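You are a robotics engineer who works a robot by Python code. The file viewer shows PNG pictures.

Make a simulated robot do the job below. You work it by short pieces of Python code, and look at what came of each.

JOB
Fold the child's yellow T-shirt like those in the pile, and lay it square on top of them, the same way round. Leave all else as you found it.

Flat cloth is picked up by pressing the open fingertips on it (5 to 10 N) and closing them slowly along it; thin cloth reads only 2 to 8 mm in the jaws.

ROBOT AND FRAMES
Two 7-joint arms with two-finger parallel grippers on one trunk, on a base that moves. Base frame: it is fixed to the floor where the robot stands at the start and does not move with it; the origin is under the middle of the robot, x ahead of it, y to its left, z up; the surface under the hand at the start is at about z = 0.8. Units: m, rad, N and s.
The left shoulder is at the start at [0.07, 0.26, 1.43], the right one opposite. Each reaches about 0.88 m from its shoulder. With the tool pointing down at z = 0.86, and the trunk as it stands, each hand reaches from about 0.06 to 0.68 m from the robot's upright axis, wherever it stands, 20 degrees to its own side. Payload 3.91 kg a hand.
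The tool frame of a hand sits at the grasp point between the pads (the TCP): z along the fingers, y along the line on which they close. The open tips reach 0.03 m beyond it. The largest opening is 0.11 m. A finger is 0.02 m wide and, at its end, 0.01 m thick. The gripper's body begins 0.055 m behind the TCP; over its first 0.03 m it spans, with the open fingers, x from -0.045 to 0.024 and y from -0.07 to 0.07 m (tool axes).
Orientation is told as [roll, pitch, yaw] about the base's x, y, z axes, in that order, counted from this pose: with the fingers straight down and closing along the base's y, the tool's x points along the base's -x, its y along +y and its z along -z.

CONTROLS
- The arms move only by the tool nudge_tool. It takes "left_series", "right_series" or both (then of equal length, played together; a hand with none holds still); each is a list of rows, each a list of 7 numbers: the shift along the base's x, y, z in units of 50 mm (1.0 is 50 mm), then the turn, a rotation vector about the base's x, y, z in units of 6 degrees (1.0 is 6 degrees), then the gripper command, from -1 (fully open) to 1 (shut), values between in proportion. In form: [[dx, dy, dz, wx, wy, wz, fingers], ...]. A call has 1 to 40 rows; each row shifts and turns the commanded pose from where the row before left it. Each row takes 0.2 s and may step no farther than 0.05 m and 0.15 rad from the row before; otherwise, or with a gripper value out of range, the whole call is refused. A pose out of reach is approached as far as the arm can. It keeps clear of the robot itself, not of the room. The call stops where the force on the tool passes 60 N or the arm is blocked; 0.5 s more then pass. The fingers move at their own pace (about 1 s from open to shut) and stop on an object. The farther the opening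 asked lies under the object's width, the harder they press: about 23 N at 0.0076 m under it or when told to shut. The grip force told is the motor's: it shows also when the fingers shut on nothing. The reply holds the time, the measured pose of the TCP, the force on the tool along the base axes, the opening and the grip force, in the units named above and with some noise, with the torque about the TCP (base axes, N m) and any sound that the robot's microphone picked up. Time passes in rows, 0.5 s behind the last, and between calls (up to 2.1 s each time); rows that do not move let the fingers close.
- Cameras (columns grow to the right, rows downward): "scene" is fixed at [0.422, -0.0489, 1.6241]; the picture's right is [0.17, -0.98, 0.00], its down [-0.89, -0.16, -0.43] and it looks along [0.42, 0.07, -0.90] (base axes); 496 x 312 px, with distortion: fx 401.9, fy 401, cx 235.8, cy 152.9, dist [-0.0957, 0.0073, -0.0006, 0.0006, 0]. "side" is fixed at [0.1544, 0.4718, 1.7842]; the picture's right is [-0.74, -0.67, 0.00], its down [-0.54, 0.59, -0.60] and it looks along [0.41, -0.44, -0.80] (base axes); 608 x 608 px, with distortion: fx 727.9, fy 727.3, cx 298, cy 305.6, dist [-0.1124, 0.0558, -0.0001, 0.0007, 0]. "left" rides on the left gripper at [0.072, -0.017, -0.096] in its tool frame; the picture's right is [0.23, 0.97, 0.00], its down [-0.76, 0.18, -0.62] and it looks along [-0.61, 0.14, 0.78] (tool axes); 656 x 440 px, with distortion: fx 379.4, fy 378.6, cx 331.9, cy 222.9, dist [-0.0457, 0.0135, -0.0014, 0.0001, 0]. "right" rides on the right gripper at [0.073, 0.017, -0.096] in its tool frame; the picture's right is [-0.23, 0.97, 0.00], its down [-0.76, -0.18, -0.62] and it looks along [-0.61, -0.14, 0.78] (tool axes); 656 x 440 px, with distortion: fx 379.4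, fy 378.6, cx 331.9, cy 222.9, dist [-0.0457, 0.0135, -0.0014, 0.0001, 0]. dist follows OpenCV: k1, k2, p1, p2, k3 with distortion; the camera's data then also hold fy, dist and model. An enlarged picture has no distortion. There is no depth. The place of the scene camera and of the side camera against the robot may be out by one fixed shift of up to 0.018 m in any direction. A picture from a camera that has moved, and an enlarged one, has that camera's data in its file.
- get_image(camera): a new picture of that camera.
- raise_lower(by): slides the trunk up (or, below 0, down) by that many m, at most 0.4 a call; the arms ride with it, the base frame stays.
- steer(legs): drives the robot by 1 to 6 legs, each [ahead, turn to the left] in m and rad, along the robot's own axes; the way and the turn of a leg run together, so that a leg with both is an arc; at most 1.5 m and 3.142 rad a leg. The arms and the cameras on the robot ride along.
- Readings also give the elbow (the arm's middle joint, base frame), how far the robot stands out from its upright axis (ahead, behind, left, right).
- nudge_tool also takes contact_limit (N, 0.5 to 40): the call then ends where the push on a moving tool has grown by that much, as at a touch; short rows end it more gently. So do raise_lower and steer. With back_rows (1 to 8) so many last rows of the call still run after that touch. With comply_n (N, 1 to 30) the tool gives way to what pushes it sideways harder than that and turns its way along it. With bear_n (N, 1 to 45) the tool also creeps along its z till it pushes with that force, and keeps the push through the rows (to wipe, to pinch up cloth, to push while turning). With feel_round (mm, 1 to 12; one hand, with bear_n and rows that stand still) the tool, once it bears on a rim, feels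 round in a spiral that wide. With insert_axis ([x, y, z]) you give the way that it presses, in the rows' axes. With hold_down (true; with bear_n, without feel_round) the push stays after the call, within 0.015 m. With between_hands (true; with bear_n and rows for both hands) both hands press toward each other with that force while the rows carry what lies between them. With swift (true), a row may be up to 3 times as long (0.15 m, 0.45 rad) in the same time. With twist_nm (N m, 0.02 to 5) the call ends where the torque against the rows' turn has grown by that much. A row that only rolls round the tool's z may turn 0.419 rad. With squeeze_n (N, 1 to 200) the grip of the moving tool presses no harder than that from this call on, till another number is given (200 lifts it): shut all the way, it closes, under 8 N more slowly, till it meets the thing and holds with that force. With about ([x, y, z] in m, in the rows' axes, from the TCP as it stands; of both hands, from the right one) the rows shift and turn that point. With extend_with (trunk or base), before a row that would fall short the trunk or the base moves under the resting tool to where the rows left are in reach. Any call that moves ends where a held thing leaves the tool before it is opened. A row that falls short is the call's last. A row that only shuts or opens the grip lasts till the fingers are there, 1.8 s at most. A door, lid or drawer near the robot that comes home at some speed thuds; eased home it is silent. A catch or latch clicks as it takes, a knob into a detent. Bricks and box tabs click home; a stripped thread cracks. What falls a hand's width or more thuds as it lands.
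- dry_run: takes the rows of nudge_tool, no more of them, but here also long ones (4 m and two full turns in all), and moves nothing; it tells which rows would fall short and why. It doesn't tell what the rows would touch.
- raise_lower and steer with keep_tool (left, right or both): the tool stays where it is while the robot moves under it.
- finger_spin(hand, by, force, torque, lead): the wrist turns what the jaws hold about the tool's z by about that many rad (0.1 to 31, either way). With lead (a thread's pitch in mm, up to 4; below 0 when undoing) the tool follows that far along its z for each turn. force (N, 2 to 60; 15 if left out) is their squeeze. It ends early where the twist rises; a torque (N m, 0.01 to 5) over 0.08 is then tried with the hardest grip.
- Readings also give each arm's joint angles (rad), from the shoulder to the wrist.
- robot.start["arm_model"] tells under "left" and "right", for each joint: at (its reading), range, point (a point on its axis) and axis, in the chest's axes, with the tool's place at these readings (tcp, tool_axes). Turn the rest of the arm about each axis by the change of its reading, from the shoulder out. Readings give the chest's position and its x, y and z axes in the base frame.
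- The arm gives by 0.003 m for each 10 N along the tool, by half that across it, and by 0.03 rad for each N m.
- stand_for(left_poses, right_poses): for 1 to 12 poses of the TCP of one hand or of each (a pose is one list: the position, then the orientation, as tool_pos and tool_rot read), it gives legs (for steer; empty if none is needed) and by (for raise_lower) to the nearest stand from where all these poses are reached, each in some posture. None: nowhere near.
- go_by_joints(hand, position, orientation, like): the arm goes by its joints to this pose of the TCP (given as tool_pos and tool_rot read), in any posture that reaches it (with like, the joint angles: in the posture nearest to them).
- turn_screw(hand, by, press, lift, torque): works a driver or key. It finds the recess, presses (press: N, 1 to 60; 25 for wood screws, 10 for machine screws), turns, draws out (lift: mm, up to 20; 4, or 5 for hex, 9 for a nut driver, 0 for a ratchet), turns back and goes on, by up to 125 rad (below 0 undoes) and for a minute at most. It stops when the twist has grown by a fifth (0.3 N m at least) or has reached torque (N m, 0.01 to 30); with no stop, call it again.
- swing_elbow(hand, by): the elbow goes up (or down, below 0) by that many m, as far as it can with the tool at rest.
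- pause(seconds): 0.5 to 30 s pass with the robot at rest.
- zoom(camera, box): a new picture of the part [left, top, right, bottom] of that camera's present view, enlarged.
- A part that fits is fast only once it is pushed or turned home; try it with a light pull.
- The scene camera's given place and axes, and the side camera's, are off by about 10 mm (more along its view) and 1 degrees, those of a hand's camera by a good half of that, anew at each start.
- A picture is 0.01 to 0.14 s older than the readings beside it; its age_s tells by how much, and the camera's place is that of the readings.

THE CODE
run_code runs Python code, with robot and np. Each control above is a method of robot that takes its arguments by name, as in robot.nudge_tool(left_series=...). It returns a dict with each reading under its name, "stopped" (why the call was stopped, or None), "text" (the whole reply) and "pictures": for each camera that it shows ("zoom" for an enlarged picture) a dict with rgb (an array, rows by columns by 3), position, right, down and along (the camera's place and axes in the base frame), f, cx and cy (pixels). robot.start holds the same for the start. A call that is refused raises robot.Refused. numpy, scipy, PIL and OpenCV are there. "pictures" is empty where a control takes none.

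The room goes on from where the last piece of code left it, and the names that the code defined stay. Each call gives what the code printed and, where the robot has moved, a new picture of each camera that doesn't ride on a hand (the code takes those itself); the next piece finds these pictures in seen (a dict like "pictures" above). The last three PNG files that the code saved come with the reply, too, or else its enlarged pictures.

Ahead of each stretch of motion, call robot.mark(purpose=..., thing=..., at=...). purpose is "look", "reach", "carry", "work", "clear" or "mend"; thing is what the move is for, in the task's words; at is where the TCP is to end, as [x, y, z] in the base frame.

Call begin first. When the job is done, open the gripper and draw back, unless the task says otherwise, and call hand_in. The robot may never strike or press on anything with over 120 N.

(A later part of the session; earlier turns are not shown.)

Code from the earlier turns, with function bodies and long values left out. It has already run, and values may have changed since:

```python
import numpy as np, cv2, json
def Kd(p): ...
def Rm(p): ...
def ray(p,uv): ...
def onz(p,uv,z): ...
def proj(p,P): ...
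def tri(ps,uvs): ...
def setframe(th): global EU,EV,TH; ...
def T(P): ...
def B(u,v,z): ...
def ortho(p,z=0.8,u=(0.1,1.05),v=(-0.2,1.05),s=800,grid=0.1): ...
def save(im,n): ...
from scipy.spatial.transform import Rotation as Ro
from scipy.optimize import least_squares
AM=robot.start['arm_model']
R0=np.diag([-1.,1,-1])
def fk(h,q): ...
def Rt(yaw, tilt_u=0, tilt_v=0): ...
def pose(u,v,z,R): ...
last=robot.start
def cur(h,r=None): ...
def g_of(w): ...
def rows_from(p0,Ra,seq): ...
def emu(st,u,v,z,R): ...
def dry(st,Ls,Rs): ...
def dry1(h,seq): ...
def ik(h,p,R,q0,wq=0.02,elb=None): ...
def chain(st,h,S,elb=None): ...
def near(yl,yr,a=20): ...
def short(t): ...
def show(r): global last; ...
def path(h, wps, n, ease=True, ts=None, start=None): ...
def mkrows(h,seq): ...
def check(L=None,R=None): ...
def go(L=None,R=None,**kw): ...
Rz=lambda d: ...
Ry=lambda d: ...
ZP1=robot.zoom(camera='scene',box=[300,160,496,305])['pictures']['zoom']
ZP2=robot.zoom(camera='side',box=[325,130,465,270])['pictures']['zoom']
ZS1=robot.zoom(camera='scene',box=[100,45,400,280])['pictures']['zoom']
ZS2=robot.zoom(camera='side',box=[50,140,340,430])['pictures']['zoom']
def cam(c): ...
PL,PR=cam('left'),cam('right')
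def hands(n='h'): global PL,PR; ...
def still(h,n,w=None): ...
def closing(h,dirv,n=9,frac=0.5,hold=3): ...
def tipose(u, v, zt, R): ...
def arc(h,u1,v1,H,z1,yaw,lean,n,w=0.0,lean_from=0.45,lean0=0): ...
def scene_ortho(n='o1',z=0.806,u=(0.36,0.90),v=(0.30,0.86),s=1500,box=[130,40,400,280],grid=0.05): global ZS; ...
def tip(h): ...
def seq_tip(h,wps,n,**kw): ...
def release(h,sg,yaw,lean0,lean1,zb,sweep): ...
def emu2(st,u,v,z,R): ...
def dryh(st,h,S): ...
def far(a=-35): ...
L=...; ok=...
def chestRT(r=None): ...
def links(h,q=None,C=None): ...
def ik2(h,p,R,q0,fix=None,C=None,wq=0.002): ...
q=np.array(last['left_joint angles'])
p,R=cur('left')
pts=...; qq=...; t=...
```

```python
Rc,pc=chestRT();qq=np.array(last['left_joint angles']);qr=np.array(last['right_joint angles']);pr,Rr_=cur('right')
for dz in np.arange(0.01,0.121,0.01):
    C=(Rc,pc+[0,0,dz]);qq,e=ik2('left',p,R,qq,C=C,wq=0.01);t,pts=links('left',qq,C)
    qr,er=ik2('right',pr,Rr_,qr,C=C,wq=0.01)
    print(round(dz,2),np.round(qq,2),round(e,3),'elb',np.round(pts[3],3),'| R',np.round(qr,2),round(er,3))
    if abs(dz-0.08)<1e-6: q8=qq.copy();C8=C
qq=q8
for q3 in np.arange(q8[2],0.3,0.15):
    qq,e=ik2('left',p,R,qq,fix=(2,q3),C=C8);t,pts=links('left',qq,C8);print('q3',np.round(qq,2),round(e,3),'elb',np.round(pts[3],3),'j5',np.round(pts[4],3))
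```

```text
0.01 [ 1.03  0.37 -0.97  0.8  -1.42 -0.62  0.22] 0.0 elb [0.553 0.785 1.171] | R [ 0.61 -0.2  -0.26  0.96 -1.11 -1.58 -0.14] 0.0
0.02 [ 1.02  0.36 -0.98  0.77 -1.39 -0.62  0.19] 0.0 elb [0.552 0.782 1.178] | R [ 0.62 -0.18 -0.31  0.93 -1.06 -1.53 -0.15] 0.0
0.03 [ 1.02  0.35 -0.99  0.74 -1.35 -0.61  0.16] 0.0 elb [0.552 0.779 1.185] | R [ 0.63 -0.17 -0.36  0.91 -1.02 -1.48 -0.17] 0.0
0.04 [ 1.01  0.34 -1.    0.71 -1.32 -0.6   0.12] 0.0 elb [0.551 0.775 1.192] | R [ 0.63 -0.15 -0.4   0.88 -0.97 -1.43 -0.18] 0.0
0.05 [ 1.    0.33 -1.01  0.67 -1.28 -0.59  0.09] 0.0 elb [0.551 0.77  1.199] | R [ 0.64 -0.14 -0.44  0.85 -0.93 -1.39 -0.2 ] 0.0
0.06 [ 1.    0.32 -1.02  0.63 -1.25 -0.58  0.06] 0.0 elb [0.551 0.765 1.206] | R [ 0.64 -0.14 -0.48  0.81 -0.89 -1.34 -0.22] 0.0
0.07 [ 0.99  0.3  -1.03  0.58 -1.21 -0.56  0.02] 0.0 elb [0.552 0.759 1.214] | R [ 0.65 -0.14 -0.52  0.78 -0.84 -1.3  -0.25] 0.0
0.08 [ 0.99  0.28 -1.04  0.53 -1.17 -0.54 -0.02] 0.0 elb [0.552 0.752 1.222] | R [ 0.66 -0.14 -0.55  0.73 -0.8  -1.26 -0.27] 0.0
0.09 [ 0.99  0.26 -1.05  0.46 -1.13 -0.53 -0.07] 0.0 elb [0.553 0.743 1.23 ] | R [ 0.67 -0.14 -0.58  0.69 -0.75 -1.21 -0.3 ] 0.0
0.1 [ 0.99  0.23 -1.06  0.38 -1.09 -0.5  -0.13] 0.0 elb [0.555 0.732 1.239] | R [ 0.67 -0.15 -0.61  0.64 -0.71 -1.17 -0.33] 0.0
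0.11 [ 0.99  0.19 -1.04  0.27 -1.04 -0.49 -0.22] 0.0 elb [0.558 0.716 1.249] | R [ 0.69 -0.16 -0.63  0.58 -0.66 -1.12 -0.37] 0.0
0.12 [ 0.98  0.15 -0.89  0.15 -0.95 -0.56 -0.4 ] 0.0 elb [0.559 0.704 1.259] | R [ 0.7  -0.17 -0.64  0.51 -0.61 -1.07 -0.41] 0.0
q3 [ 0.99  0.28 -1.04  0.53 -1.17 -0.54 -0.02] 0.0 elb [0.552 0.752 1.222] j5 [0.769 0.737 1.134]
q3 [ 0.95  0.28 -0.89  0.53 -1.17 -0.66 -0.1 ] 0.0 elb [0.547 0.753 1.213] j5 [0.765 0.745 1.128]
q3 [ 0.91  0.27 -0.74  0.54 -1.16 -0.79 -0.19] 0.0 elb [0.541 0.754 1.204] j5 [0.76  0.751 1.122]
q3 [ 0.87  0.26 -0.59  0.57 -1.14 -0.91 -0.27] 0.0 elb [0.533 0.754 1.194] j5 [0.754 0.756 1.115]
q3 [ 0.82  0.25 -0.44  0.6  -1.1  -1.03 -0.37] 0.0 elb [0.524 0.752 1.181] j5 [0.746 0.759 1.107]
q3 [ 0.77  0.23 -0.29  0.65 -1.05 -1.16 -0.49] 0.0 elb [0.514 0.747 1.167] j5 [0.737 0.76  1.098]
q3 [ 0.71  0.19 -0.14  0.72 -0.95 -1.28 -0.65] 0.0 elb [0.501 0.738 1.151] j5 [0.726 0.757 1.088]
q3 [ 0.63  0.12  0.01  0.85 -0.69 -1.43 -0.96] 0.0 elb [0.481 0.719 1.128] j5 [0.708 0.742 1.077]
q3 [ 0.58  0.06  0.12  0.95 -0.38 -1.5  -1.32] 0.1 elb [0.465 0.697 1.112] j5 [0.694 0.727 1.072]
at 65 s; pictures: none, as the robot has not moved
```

```python
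r=show(robot.raise_lower(by=0.08,keep_tool='both'))
if T(r['left_elbow'])[1]<0.775:
    r=show(robot.swing_elbow(hand='left',by=-0.13))
hands()
```

```text
t 67.1 stopped None base [0.4091, 0.173, -0.787] chest z 1.4103
  l uvz [0.7763 0.6985 0.8767] yaw -89.9 dir [ 0.03  0.01 -1.  ] w 0.0043 gF 5.1 F [ 1.3  0.9 -2.1] elb [0.55 0.75 1.22] q [ 0.99  0.29 -1.05  0.54 -1.18 -0.54 -0.01]
  r uvz [0.7079 0.3862 0.8445] yaw 90.0 dir [ 0.02  0.   -1.  ] w 0.0055 gF 4.7 F [-0.5  0.4 -1.3] elb [0.48 0.22 1.13] q [ 0.66 -0.14 -0.55  0.74 -0.8  -1.26 -0.26]
   ['stops so far: 1']
t 69.2 stopped None base [0.4091, 0.173, -0.787] chest z 1.4117
  l uvz [0.7765 0.6982 0.8774] yaw -89.9 dir [ 0.02  0.   -1.  ] w 0.0043 gF 4.6 F [ 1.3  0.7 -1.9] elb [0.47 0.7  1.12] q [ 0.59  0.08  0.05  0.92 -0.41 -1.49 -1.25]
  r uvz [0.7078 0.3861 0.8449] yaw 90.0 dir [ 0.02  0.   -1.  ] w 0.0055 gF 4.7 F [-0.2  0.6 -1.5] elb [0.48 0.22 1.13] q [ 0.66 -0.14 -0.55  0.73 -0.8  -1.25 -0.27]
   ['left hand out of reach, approached as far as the arm can: row 1', 'stops so far: 1']
at 69 s; pictures: scene, side, h.png
```

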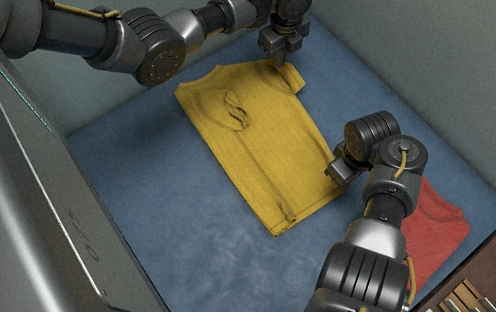

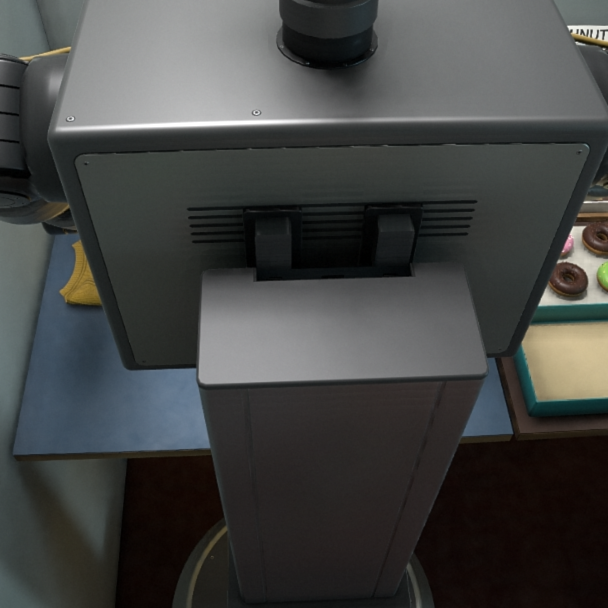

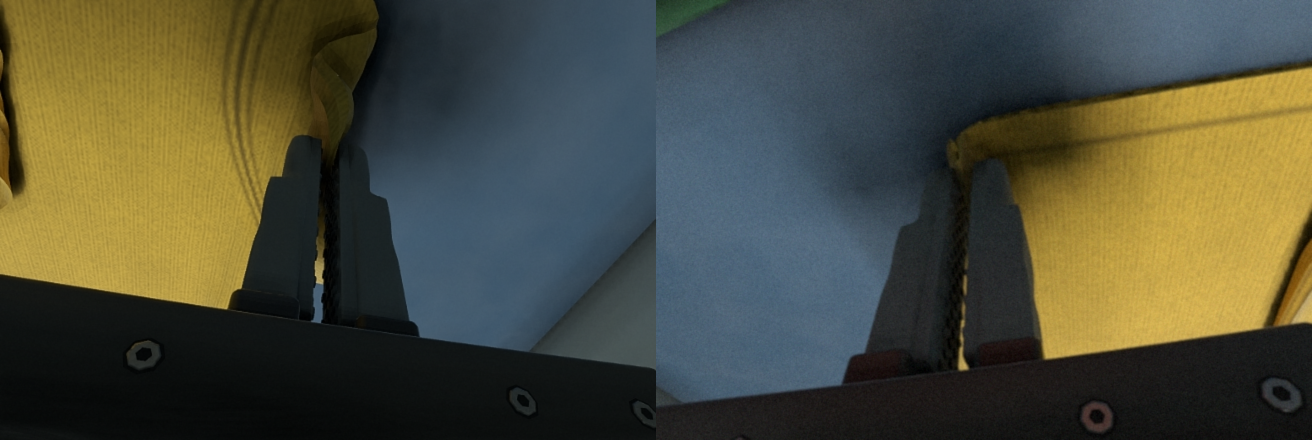

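```python
def sim(h,seq,every=3,C=None):
    q=np.array(last[h+'_joint angles'])
    for i,(p,R,w) in enumerate(seq):
        q,e=ik2(h,p,R,q,wq=0.02,C=C)
        if i%every==every-1 or i==len(seq)-1:
            t,pts=links(h,q,C);print('  ',h[0],i+1,np.round(q,2),'e%.3f'%e,'elb',np.round(pts[3],2))
L=seq_tip('left',[(0.735,0.702,0.872,Rt(-90,-8),0),(0.685,0.706,0.880,Rt(-90,-16),0),(0.61,0.710,0.862,Rt(-90,-24),0),(0.556,0.713,0.824,Rt(-90,-28),0)],16)
R=seq_tip('right',[(0.694,0.387,0.828,Rt(90,-10),0),(0.678,0.388,0.834,Rt(90,-21),0),(0.655,0.390,0.829,Rt(90,-33),0),(0.638,0.391,0.818,Rt(90,-40),0)],16,ts=[0.2,0.42,0.73,1.0])
sim('left',L,2);sim('right',R,2);check(L,R)
```

```text
l 2 [ 0.5   0.06  0.1   1.12 -0.45 -1.55 -1.24] e0.000 elb [0.44 0.7  1.1 ]
   l 4 [ 0.38  0.03  0.16  1.34 -0.49 -1.6  -1.25] e0.000 elb [0.4  0.69 1.07]
   l 6 [ 0.24 -0.    0.22  1.57 -0.52 -1.58 -1.27] e0.000 elb [0.35 0.68 1.05]
   l 8 [ 0.1  -0.03  0.26  1.75 -0.55 -1.52 -1.28] e0.000 elb [0.3  0.67 1.04]
   l 10 [-0.05 -0.03  0.27  1.86 -0.56 -1.41 -1.28] e0.000 elb [0.25 0.67 1.03]
   l 12 [-0.17  0.01  0.22  1.91 -0.5  -1.28 -1.27] e0.000 elb [0.2  0.68 1.03]
   l 14 [-0.26  0.05  0.16  1.92 -0.39 -1.17 -1.3 ] e0.000 elb [0.17 0.7  1.04]
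   l 16 [-0.32  0.07  0.13  1.9  -0.31 -1.09 -1.33] e0.000 elb [0.15 0.7  1.04]
   r 2 [ 0.6  -0.1  -0.58  0.89 -0.82 -1.29 -0.21] e0.000 elb [0.47 0.21 1.12]
   r 4 [ 0.53 -0.05 -0.66  1.07 -0.79 -1.32 -0.15] e0.000 elb [0.45 0.19 1.1 ]
   r 6 [ 0.49  0.03 -0.83  1.25 -0.68 -1.31 -0.09] e0.000 elb [0.43 0.16 1.09]
   r 8 [ 0.51  0.13 -1.07  1.38 -0.5  -1.28 -0.02] e0.000 elb [0.43 0.13 1.09]
   r 10 [ 0.57  0.19 -1.35  1.45 -0.28 -1.27  0.05] e0.000 elb [0.44 0.11 1.1 ]
   r 12 [ 0.64  0.21 -1.58  1.48 -0.11 -1.27  0.11] e0.000 elb [0.46 0.1  1.11]
   r 14 [ 0.69  0.2  -1.74  1.48  0.01 -1.28  0.16] e0.000 elb [0.47 0.11 1.12]
   r 16 [ 0.72  0.18 -1.85  1.47  0.09 -1.29  0.19] e0.000 elb [0.48 0.11 1.12]
left_series 16 max step 0.021 m 0.052 rad
right_series 16 max step 0.008 m 0.070 rad
every row is in reach
at 69 s; pictures: scene, side
```

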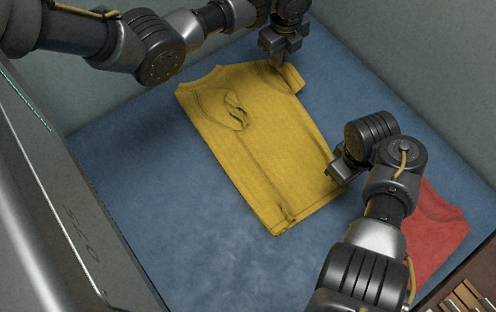

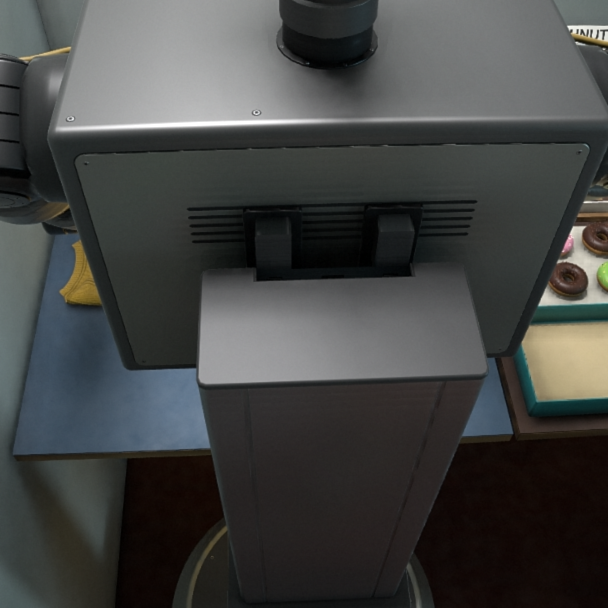

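```python
robot.mark(purpose='work',thing='yellow T-shirt',at=list(map(float,L[-1][0])))
r=go(L[:7],R[:7])
if r['stopped'] is None and T(r['left_elbow'])[1]<0.73:
    r=go(L[7:],R[7:])
hands();_=scene_ortho();print(tip('left'),tip('right'))
```

```text
t 71.7 stopped None base [0.409, 0.173, -0.787] chest z 1.4117
  l uvz [0.6751 0.7065 0.9099] yaw -89.8 dir [ 0.28  0.   -0.96] w 0.0042 gF 5.0 F [ 1.2  0.6 -2.7] elb [0.33 0.67 1.04] q [ 0.17 -0.02  0.25  1.67 -0.56 -1.56 -1.25]
  r uvz [0.6663 0.3881 0.8618] yaw 89.9 dir [ 0.36 -0.   -0.93] w 0.0053 gF 4.6 F [-0.6  0.8 -1.7] elb [0.43 0.14 1.09] q [ 0.5   0.09 -0.96  1.33 -0.59 -1.29 -0.04]
   ["left joints allow a turn about the tool's z of: [2.618, -5.934]", "right joints allow a turn about the tool's z of: [2.618, -4.538]", 'stops so far: 1']
t 74.3 stopped None base [0.4091, 0.173, -0.787] chest z 1.412
  l uvz [0.5424 0.7128 0.8504] yaw -90.0 dir [ 0.47  0.   -0.88] w 0.0042 gF 4.4 F [ 1.6 -0.1 -3. ] elb [0.15 0.71 1.04] q [-0.32  0.1   0.1   1.9  -0.3  -1.09 -1.31]
  r uvz [0.619  0.3905 0.8416] yaw 90.2 dir [ 0.64  0.   -0.77] w 0.0052 gF 5.4 F [-0.5  1.9 -1.6] elb [0.48 0.11 1.12] q [ 0.72  0.18 -1.84  1.47  0.09 -1.28  0.18]
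   ["left joints allow a turn about the tool's z of: [3.665, -0.698]", "right joints allow a turn about the tool's z of: [3.491, -4.887]", 'stops so far: 1']
[0.55633713 0.71287252 0.82385996] [0.63828175 0.39053381 0.81861613]
at 74 s; pictures: scene, side, h.png, o1.png
```

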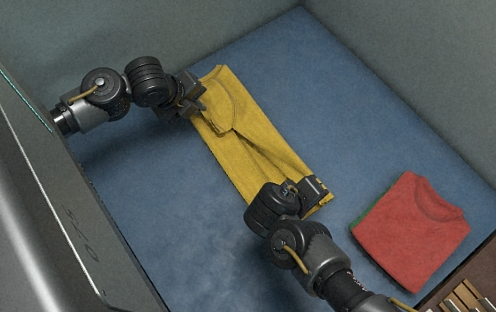

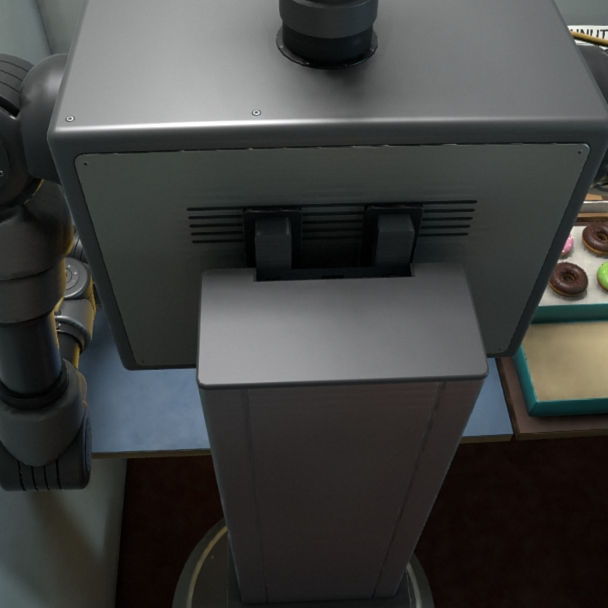

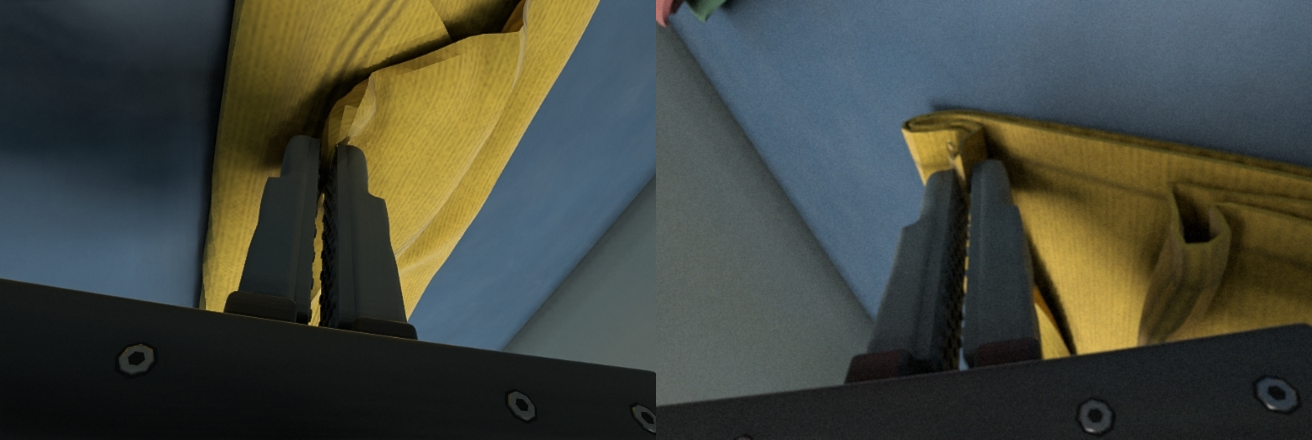

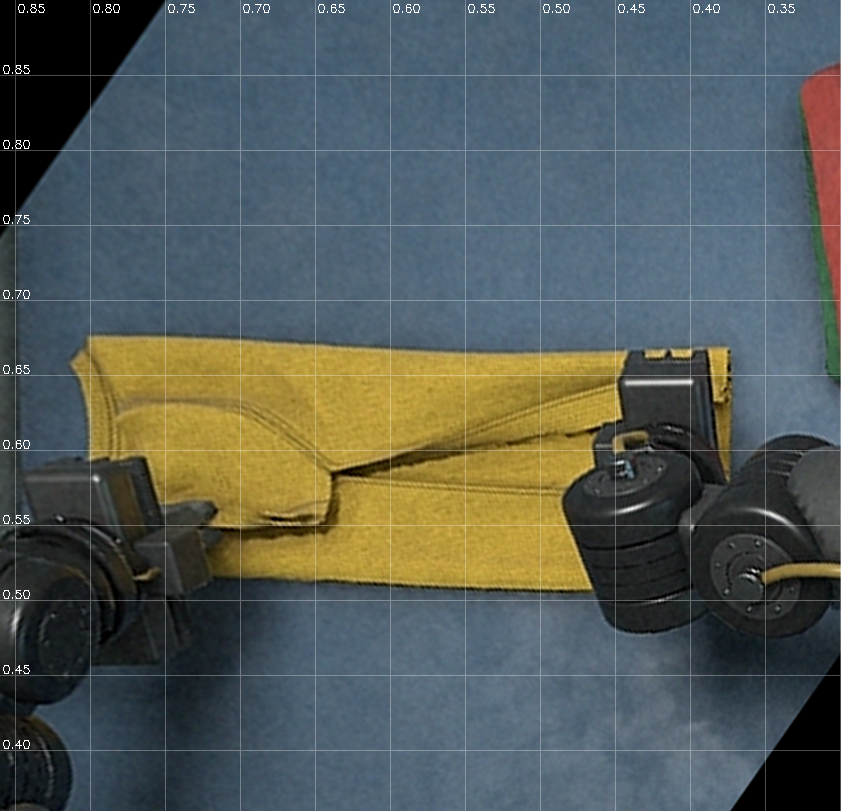

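```python
import copy
save(cv2.resize(ZS1['rgb'],None,fx=2,fy=2,interpolation=cv2.INTER_CUBIC),'z0');save(cv2.resize(ZS2['rgb'],None,fx=1.6,fy=1.6,interpolation=cv2.INTER_CUBIC),'z1')
save(np.hstack([ortho(PL,z=0.806,u=(0.46,0.74),v=(0.52,0.80),s=2100,grid=0.02),ortho(PR,z=0.806,u=(0.46,0.74),v=(0.32,0.60),s=2100,grid=0.02)]),'o2')
```

```text
at 74 s; pictures: z0.png, z1.png, o2.png
```

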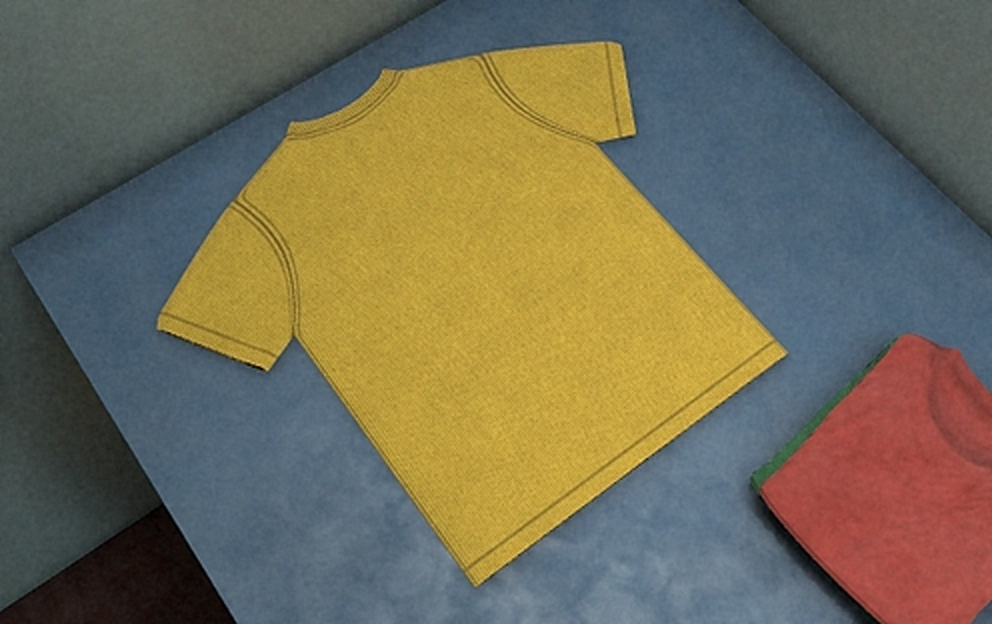

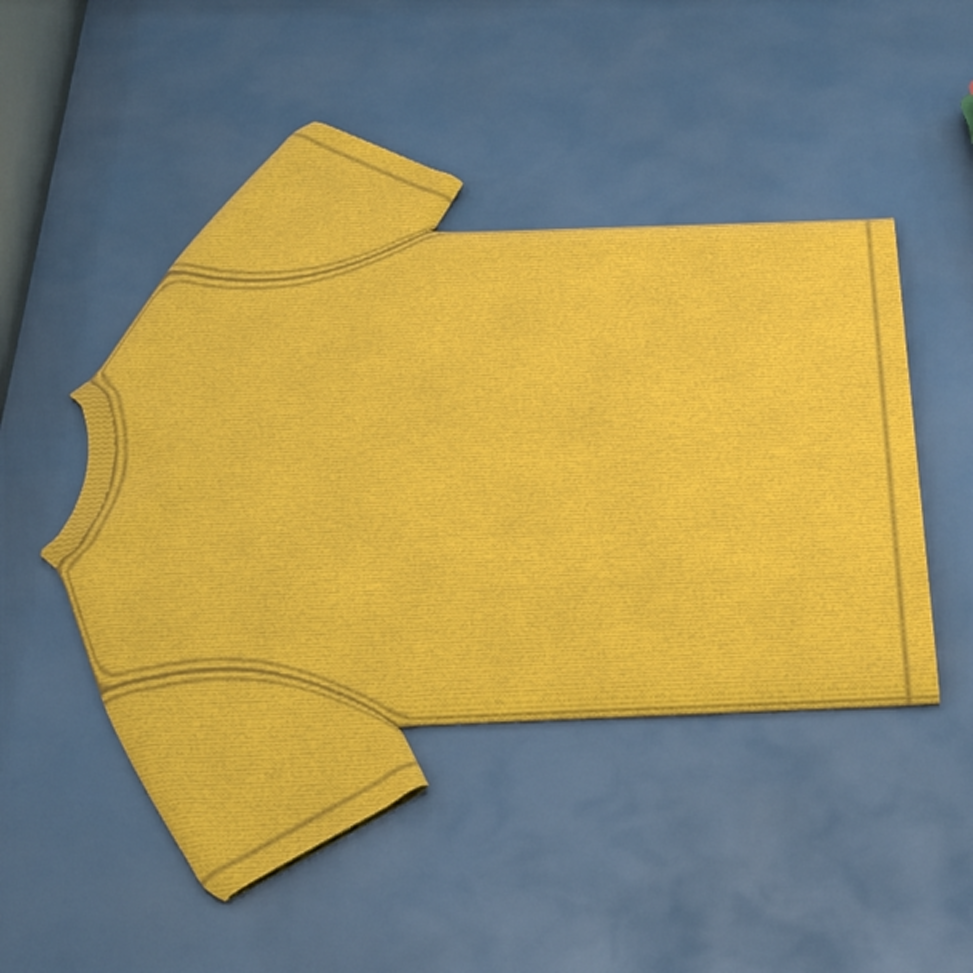

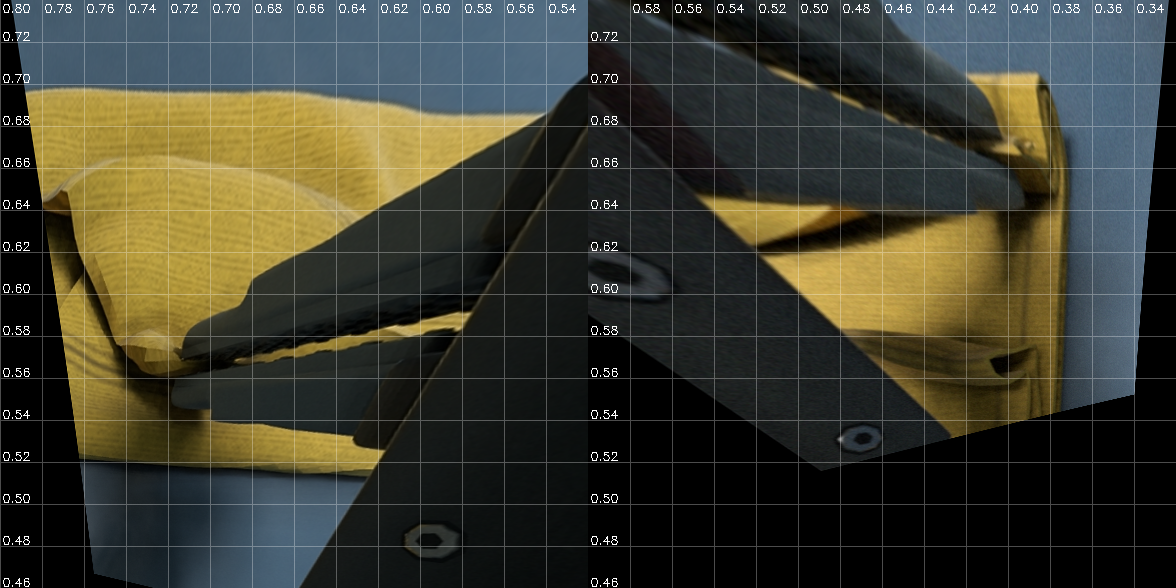

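```python
def adj(p,x):
    q=dict(p);Q=Ro.from_rotvec(x[3:6]).as_matrix()
    q['position']=np.array(p['position'])+x[:3]
    for k in ('right','down','along'): q[k]=Q@np.array(p[k])
    return q
f1=lambda a:(np.array(a,float)+0.5)/2-0.5
f2=lambda a:(np.array(a,float)+0.5)/1.6-0.5
pts={'hn':((476,586),(940,703),(0.422,0.366)),'hf':((788,354),(893,218),(0.755,0.367)),'an':((294,337),(401,727),(0.421,0.627)),'af':((598,142),(438,231),None),
'sn':((269,371),(427,786),(0.385,0.611)),'sf':((636,134),(463,184),(0.792,0.613)),'tn':((156,328),(225,901),(0.326,0.703)),'tf':((621,44),(317,122),(0.847,0.707)),'cn':((290,122),(41,552),None),'cf':((384,69),(70,395),None)}
names=list(pts)
red={'neckL':((657,71),(135,112)),'neckR':((817,207),(348,92)),'shL':((574,47),(65,146)),'shR':((859,293),(450,113)),'botL':((350,292),(160,458)),'botR':((628,557),(562,412))}
rn=list(red)
def res(x):
    a,b=x[:6],x[6:12];P=x[12:12+2*len(names)].reshape(-1,2);Q=x[12+2*len(names):].reshape(-1,3);r=[a[:3]/0.012,b[:3]/0.012,a[3:]/0.015,b[3:]/0.015]
    c1,c2,c3,c4=adj(ZS1,a),adj(ZS2,b),adj(ZP1,a),adj(ZP2,b)
    for n,p in zip(names,P):
        X=B(p[0],p[1],0.803);r+=[(proj(c1,X)[0]-f1(pts[n][0]))/0.7,(proj(c2,X)[0]-f2(pts[n][1]))/1.2]
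        if pts[n][2]: r.append((p-pts[n][2])/0.002)
    for n,p in zip(rn,Q):
        X=B(*p);r+=[(proj(c3,X)[0]-f1(red[n][0]))/2.5,(proj(c4,X)[0]-np.array(red[n][1]))/5]
    return np.concatenate(r)
x0=np.r_[np.zeros(12),np.concatenate([T(onz(ZS1,[f1(pts[n][0])],.803))[0,:2] for n in names]),np.concatenate([T(onz(ZP1,[f1(red[n][0])],.835))[0] for n in rn])]
s=least_squares(res,x0);print(s.cost,np.round(s.x[:12],4));XSC,XSD=s.x[:6],s.x[6:12]
print(dict(zip(names,np.round(s.x[12:32].reshape(-1,2),4).tolist())))
RED=dict(zip(rn,s.x[32:].reshape(-1,3)));print({k:np.round(v,4).tolist() for k,v in RED.items()})
print('top w',np.linalg.norm(RED['shL']-RED['shR']),'bot w',np.linalg.norm(RED['botL']-RED['botR']))
def scene_ortho(n='o1',z=0.806,u=(0.36,0.90),v=(0.30,0.86),s=1500,box=[130,40,400,280],grid=0.05):
    global ZS
    ZS=adj(robot.zoom(camera='scene',box=box)['pictures']['zoom'],XSC)
    im=ortho(ZS,z=z,u=u,v=v,s=s,grid=grid);save(im,n);return im
_=scene_ortho(u=(0.46,0.74),v=(0.34,0.85),s=2400,box=[150,50,350,250],grid=0.02)
zr=np.mean([v[2] for v in RED.values()])
save(np.hstack([ortho(adj(ZP1,XSC),z=zr,u=(0.60,0.90),v=(0.10,0.36),s=2200,grid=0.02),ortho(adj(ZP2,XSD),z=zr,u=(0.60,0.90),v=(0.10,0.36),s=2200,grid=0.02)]),'o2')
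```

```text
6.284878653256693 [ 0.0004 -0.0008  0.0046  0.001  -0.0017 -0.0103  0.0045  0.0024 -0.0019
 -0.0019  0.0024  0.0019]
{'hn': [0.4228, 0.3653], 'hf': [0.7546, 0.3676], 'an': [0.4192, 0.6267], 'af': [0.756, 0.6283], 'sn': [0.385, 0.612], 'sf': [0.7921, 0.615], 'tn': [0.3264, 0.7021], 'tf': [0.8478, 0.7052], 'cn': [0.5329, 0.8177], 'cf': [0.6396, 0.8182]}
{'neckL': [0.8572, 0.2846, 0.8308], 'neckR': [0.869, 0.1853, 0.8289], 'shL': [0.826, 0.3194, 0.8396], 'shR': [0.8469, 0.1434, 0.8346], 'botL': [0.6441, 0.2928, 0.8312], 'botR': [0.6626, 0.1238, 0.8325]}
top w 0.17725711191567842 bot w 0.1700428400032918
at 74 s; pictures: o1.png, o2.png
```

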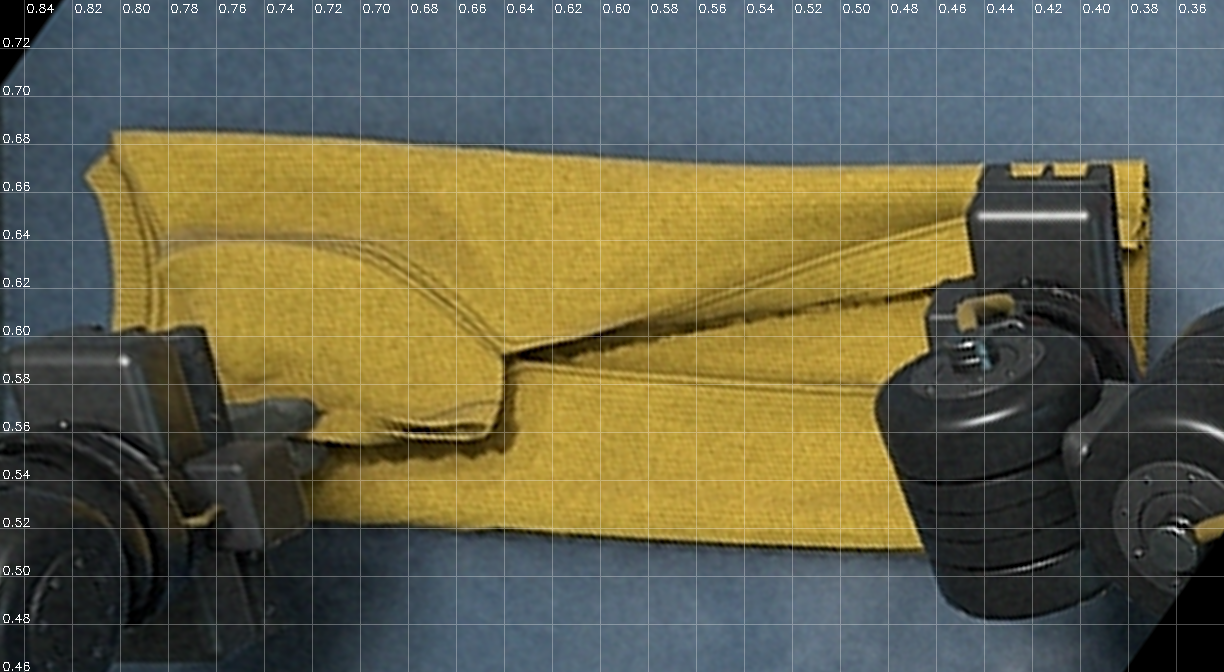

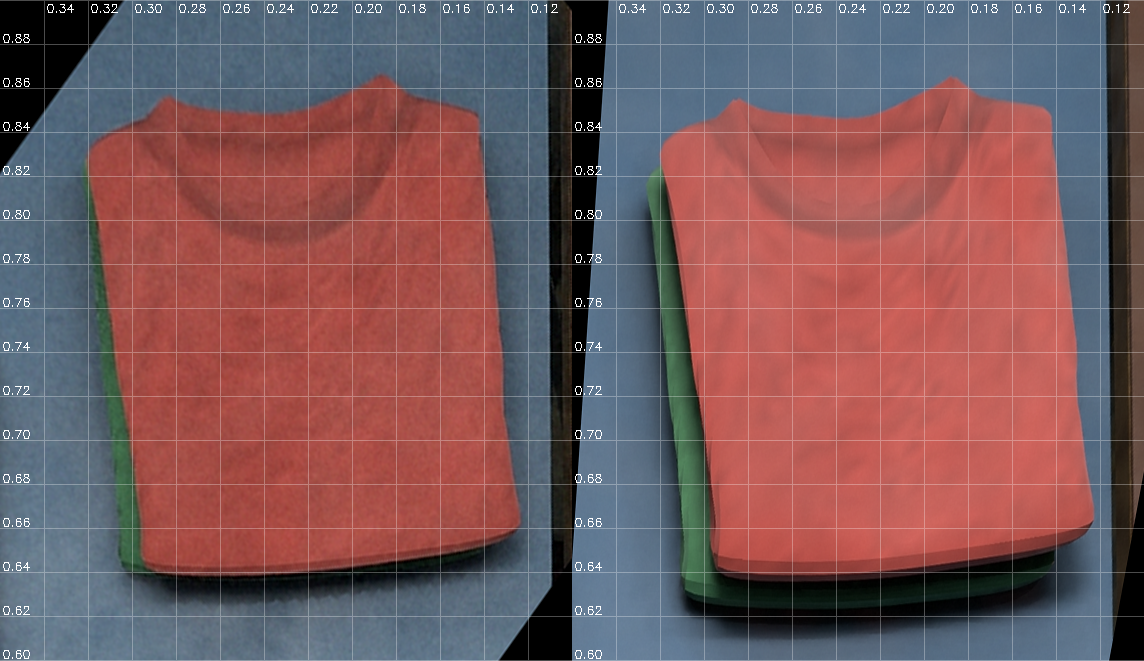

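```python
L=seq_tip('left',[(0.615,0.710,0.872,Rt(-90,-23),0),(0.682,0.706,0.897,Rt(-90,-17),0)],7)
R=seq_tip('right',[(0.660,0.390,0.830,Rt(90,-35),0),(0.688,0.388,0.829,Rt(90,-27),0)],7)
L2=seq_tip('left',[(0.628,0.709,0.868,Rt(-90,-24),0),(0.585,0.711,0.826,Rt(-90,-30),0)],8,start=L[-1])
R2=seq_tip('right',[(0.674,0.389,0.826,Rt(90,-35),0),(0.661,0.390,0.817,Rt(90,-42),0)],8,start=R[-1])
sim('left',L+L2)
if check(L+L2,R+R2):
    robot.mark(purpose='mend',thing='yellow T-shirt',at=list(map(float,L2[-1][0])))
    r=go(L,R);_=scene_ortho('o2',u=(0.46,0.74),v=(0.34,0.85),s=2400,box=[150,50,350,250],grid=0.02)
    if r['stopped'] is None and T(r['left_elbow'])[1]<0.73: r=go(L2,R2)
    hands();_=scene_ortho(u=(0.46,0.74),v=(0.34,0.85),s=2400,box=[150,50,350,250],grid=0.02);print(tip('left'),tip('right'))
```

```text
l 3 [-0.13 -0.03  0.27  1.92 -0.53 -1.35 -1.3 ] e0.000 elb [0.21 0.67 1.03]
   l 6 [ 0.12 -0.06  0.29  1.78 -0.53 -1.57 -1.33] e0.000 elb [0.31 0.66 1.04]
   l 9 [ 0.08 -0.05  0.28  1.8  -0.53 -1.52 -1.32] e0.000 elb [0.29 0.66 1.04]
   l 12 [-0.13  0.02  0.19  1.87 -0.44 -1.27 -1.29] e0.000 elb [0.21 0.69 1.03]
   l 15 [-0.26  0.08  0.1   1.85 -0.26 -1.06 -1.36] e0.000 elb [0.17 0.7  1.04]
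left_series 15 max step 0.028 m 0.039 rad
right_series 15 max step 0.011 m 0.042 rad
every row is in reach
t 76.3 stopped None base [0.4091, 0.173, -0.787] chest z 1.412
  l uvz [0.6732 0.7063 0.925 ] yaw -90.3 dir [ 0.29 -0.01 -0.96] w 0.0042 gF 4.7 F [ 1.1  0.6 -3. ] elb [0.33 0.66 1.04] q [ 0.18 -0.06  0.32  1.72 -0.65 -1.6  -1.25]
  r uvz [0.6744 0.3888 0.8549] yaw 90.0 dir [ 0.46  0.   -0.89] w 0.0051 gF 4.9 F [-0.7  1.1 -1.8] elb [0.45 0.13 1.1 ] q [ 0.57  0.14 -1.19  1.34 -0.41 -1.21  0.01]
   ["left joints allow a turn about the tool's z of: [2.269, -5.76]", "right joints allow a turn about the tool's z of: [2.443, -4.538]", 'stops so far: 1']
t 79.1 stopped None base [0.4091, 0.173, -0.787] chest z 1.4116
  l uvz [0.5699 0.7111 0.8519] yaw -89.7 dir [ 0.5   0.01 -0.87] w 0.0042 gF 5.1 F [ 1.8 -0.1 -3.3] elb [0.17 0.74 1.04] q [-0.26  0.18 -0.01  1.86 -0.24 -1.05 -1.22]
  r uvz [0.6414 0.3897 0.8401] yaw 89.8 dir [ 0.67 -0.01 -0.74] w 0.0051 gF 4.2 F [-0.8  1.7 -1.5] elb [0.48 0.12 1.12] q [ 0.73  0.17 -1.84  1.4   0.13 -1.24  0.14]
   ["left joints allow a turn about the tool's z of: [3.665, -0.873]", "right joints allow a turn about the tool's z of: [3.316, -4.712]", 'stops so far: 1']
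[0.584893   0.71131923 0.82594049] [0.66144458 0.38952915 0.81776496]
at 79 s; pictures: scene, side, o2.png, h.png, o1.png
```

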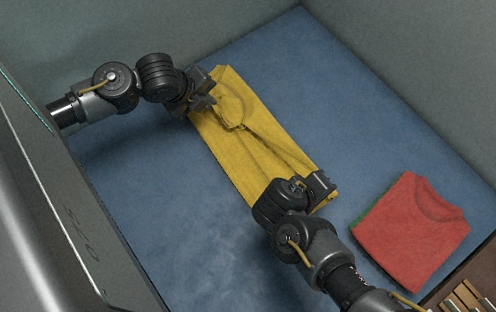

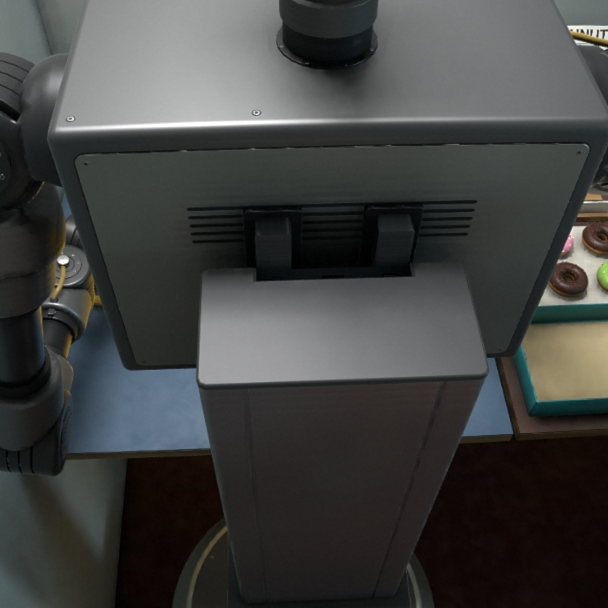

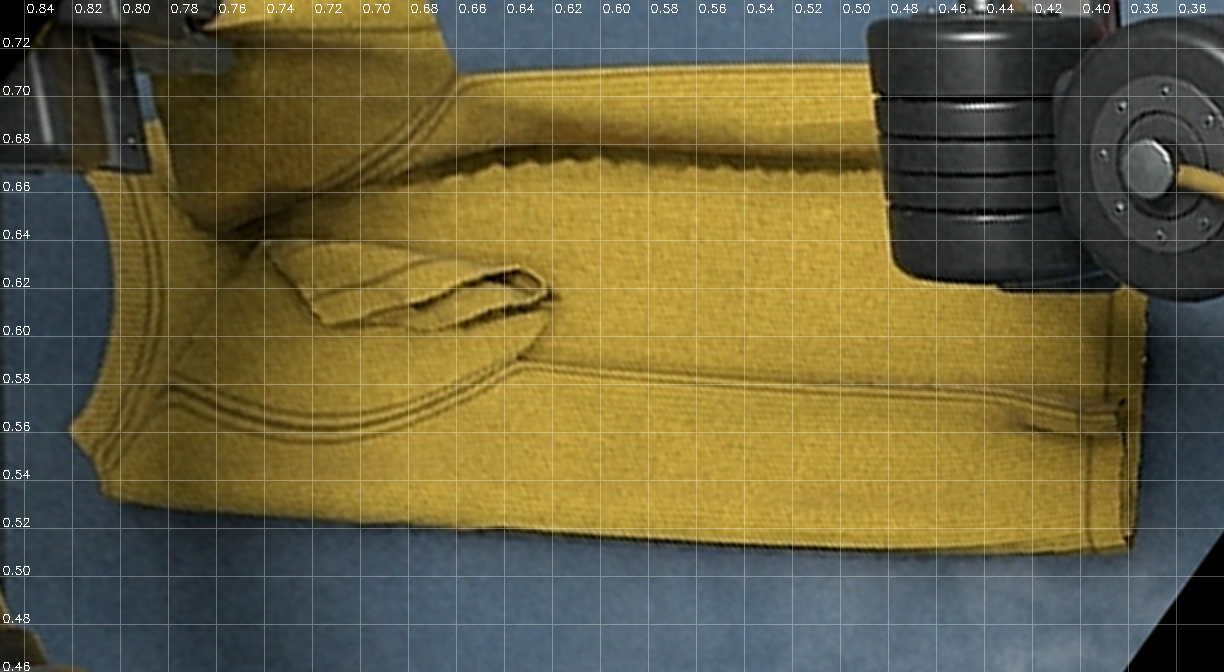

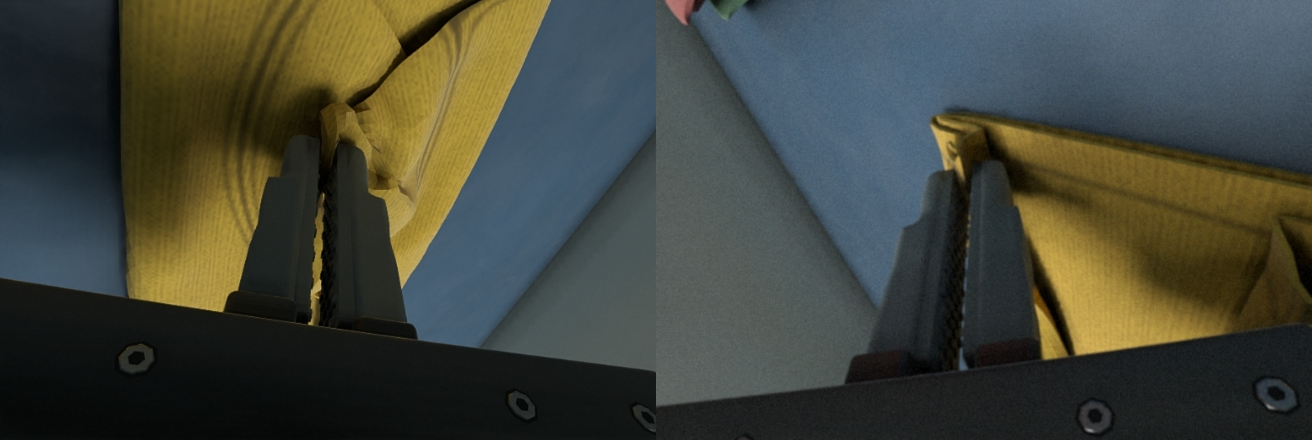

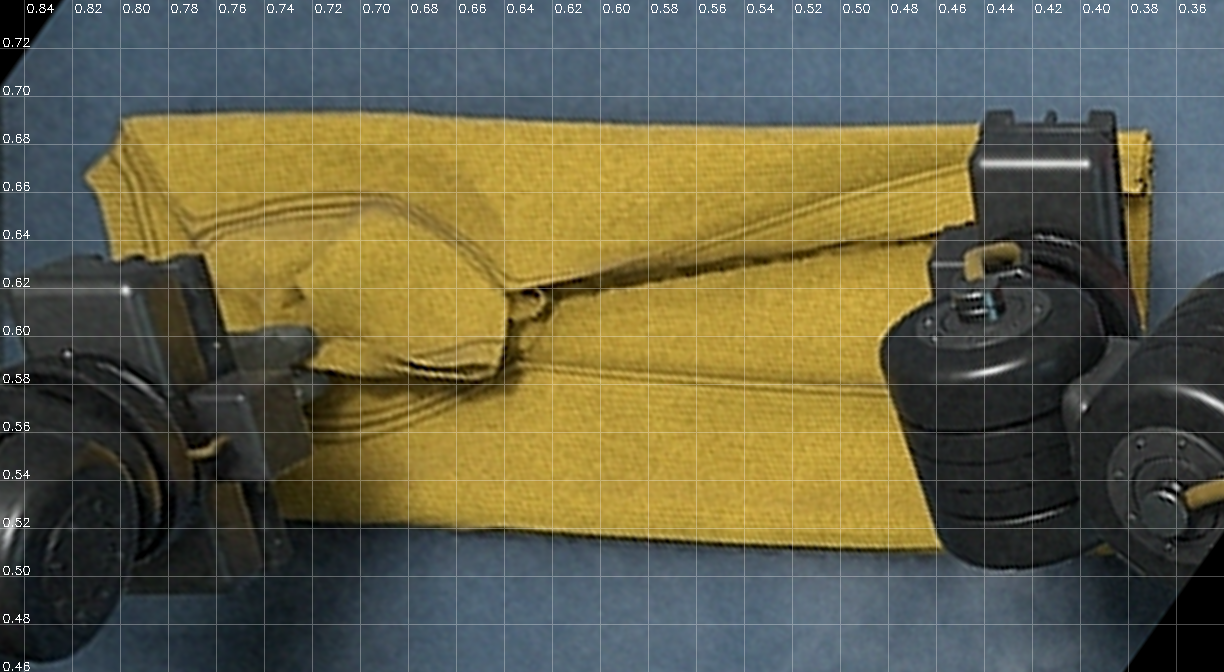

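```python
tl,tr=tip('left'),tip('right')
L=[(*tipose(tl[0],tl[1],tl[2],Rt(-90,-30)),0.012),(*tipose(tl[0]-0.002,tl[1],tl[2]+0.002,Rt(-90,-30)),0.024),(*tipose(tl[0]-0.006,tl[1],tl[2]+0.005,Rt(-90,-30)),0.028)]
R=[(*tipose(tr[0],tr[1],tr[2]+0.001,Rt(90,-42)),0.012),(*tipose(tr[0]-0.003,tr[1],tr[2]+0.003,Rt(90,-42)),0.022),(*tipose(tr[0]-0.009,tr[1],tr[2]+0.006,Rt(90,-42)),0.026)]
L+=seq_tip('left',[(0.572,0.711,0.856,Rt(-90,-23),0.03),(0.608,0.720,0.862,Rt(-92,0),0.10)],10,start=L[-1],ts=[0.33,1])
R+=seq_tip('right',[(0.628,0.393,0.850,Rt(90,-35),0.03),(0.600,0.425,0.862,Rt(88,0),0.10)],10,start=R[-1],ts=[0.33,1])
sim('left',L);sim('right',R)
if check(L,R):
    robot.mark(purpose='clear',thing='yellow T-shirt',at=list(map(float,L[-1][0])))
    r=go(L,R)
    hands();_=scene_ortho(u=(0.46,0.74),v=(0.34,0.85),s=2400,box=[150,50,350,250],grid=0.02)
```

```text
l 3 [-0.28  0.18  0.01  1.88 -0.28 -1.06 -1.2 ] e0.000 elb [0.16 0.74 1.05]
   l 6 [-0.22  0.06  0.2   1.95 -0.59 -1.26 -1.12] e0.000 elb [0.18 0.7  1.04]
   l 9 [-0.03 -0.16  0.46  1.89 -0.75 -1.6  -1.32] e0.000 elb [0.25 0.63 1.04]
   l 12 [ 0.13 -0.13  0.45  1.72 -0.71 -1.81 -1.34] e0.000 elb [0.31 0.64 1.04]
   l 13 [ 0.17 -0.11  0.44  1.68 -0.7  -1.84 -1.34] e0.000 elb [0.32 0.64 1.04]
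   r 3 [ 0.74  0.18 -1.87  1.45  0.15 -1.27  0.15] e0.000 elb [0.48 0.11 1.13]
   r 6 [ 0.66  0.23 -1.65  1.59  0.01 -1.36  0.07] e0.000 elb [0.46 0.1  1.11]
   r 9 [ 0.31  0.07 -0.92  1.59 -0.33 -1.51 -0.31] e0.000 elb [0.37 0.15 1.06]
   r 12 [ 0.24 -0.18 -0.54  1.45 -0.41 -1.71 -0.58] e0.000 elb [0.35 0.23 1.06]
   r 13 [ 0.25 -0.22 -0.49  1.4  -0.41 -1.74 -0.61] e0.000 elb [0.35 0.25 1.06]
left_series 13 max step 0.011 m 0.078 rad
right_series 13 max step 0.011 m 0.119 rad
right hand would fall short: row 12, 13 (row 12: the arm would meet the robot's body; short by 0.004 m and 0.07 rad; another posture of the arm reaches the last pose)
at 79 s; pictures: scene, side
```

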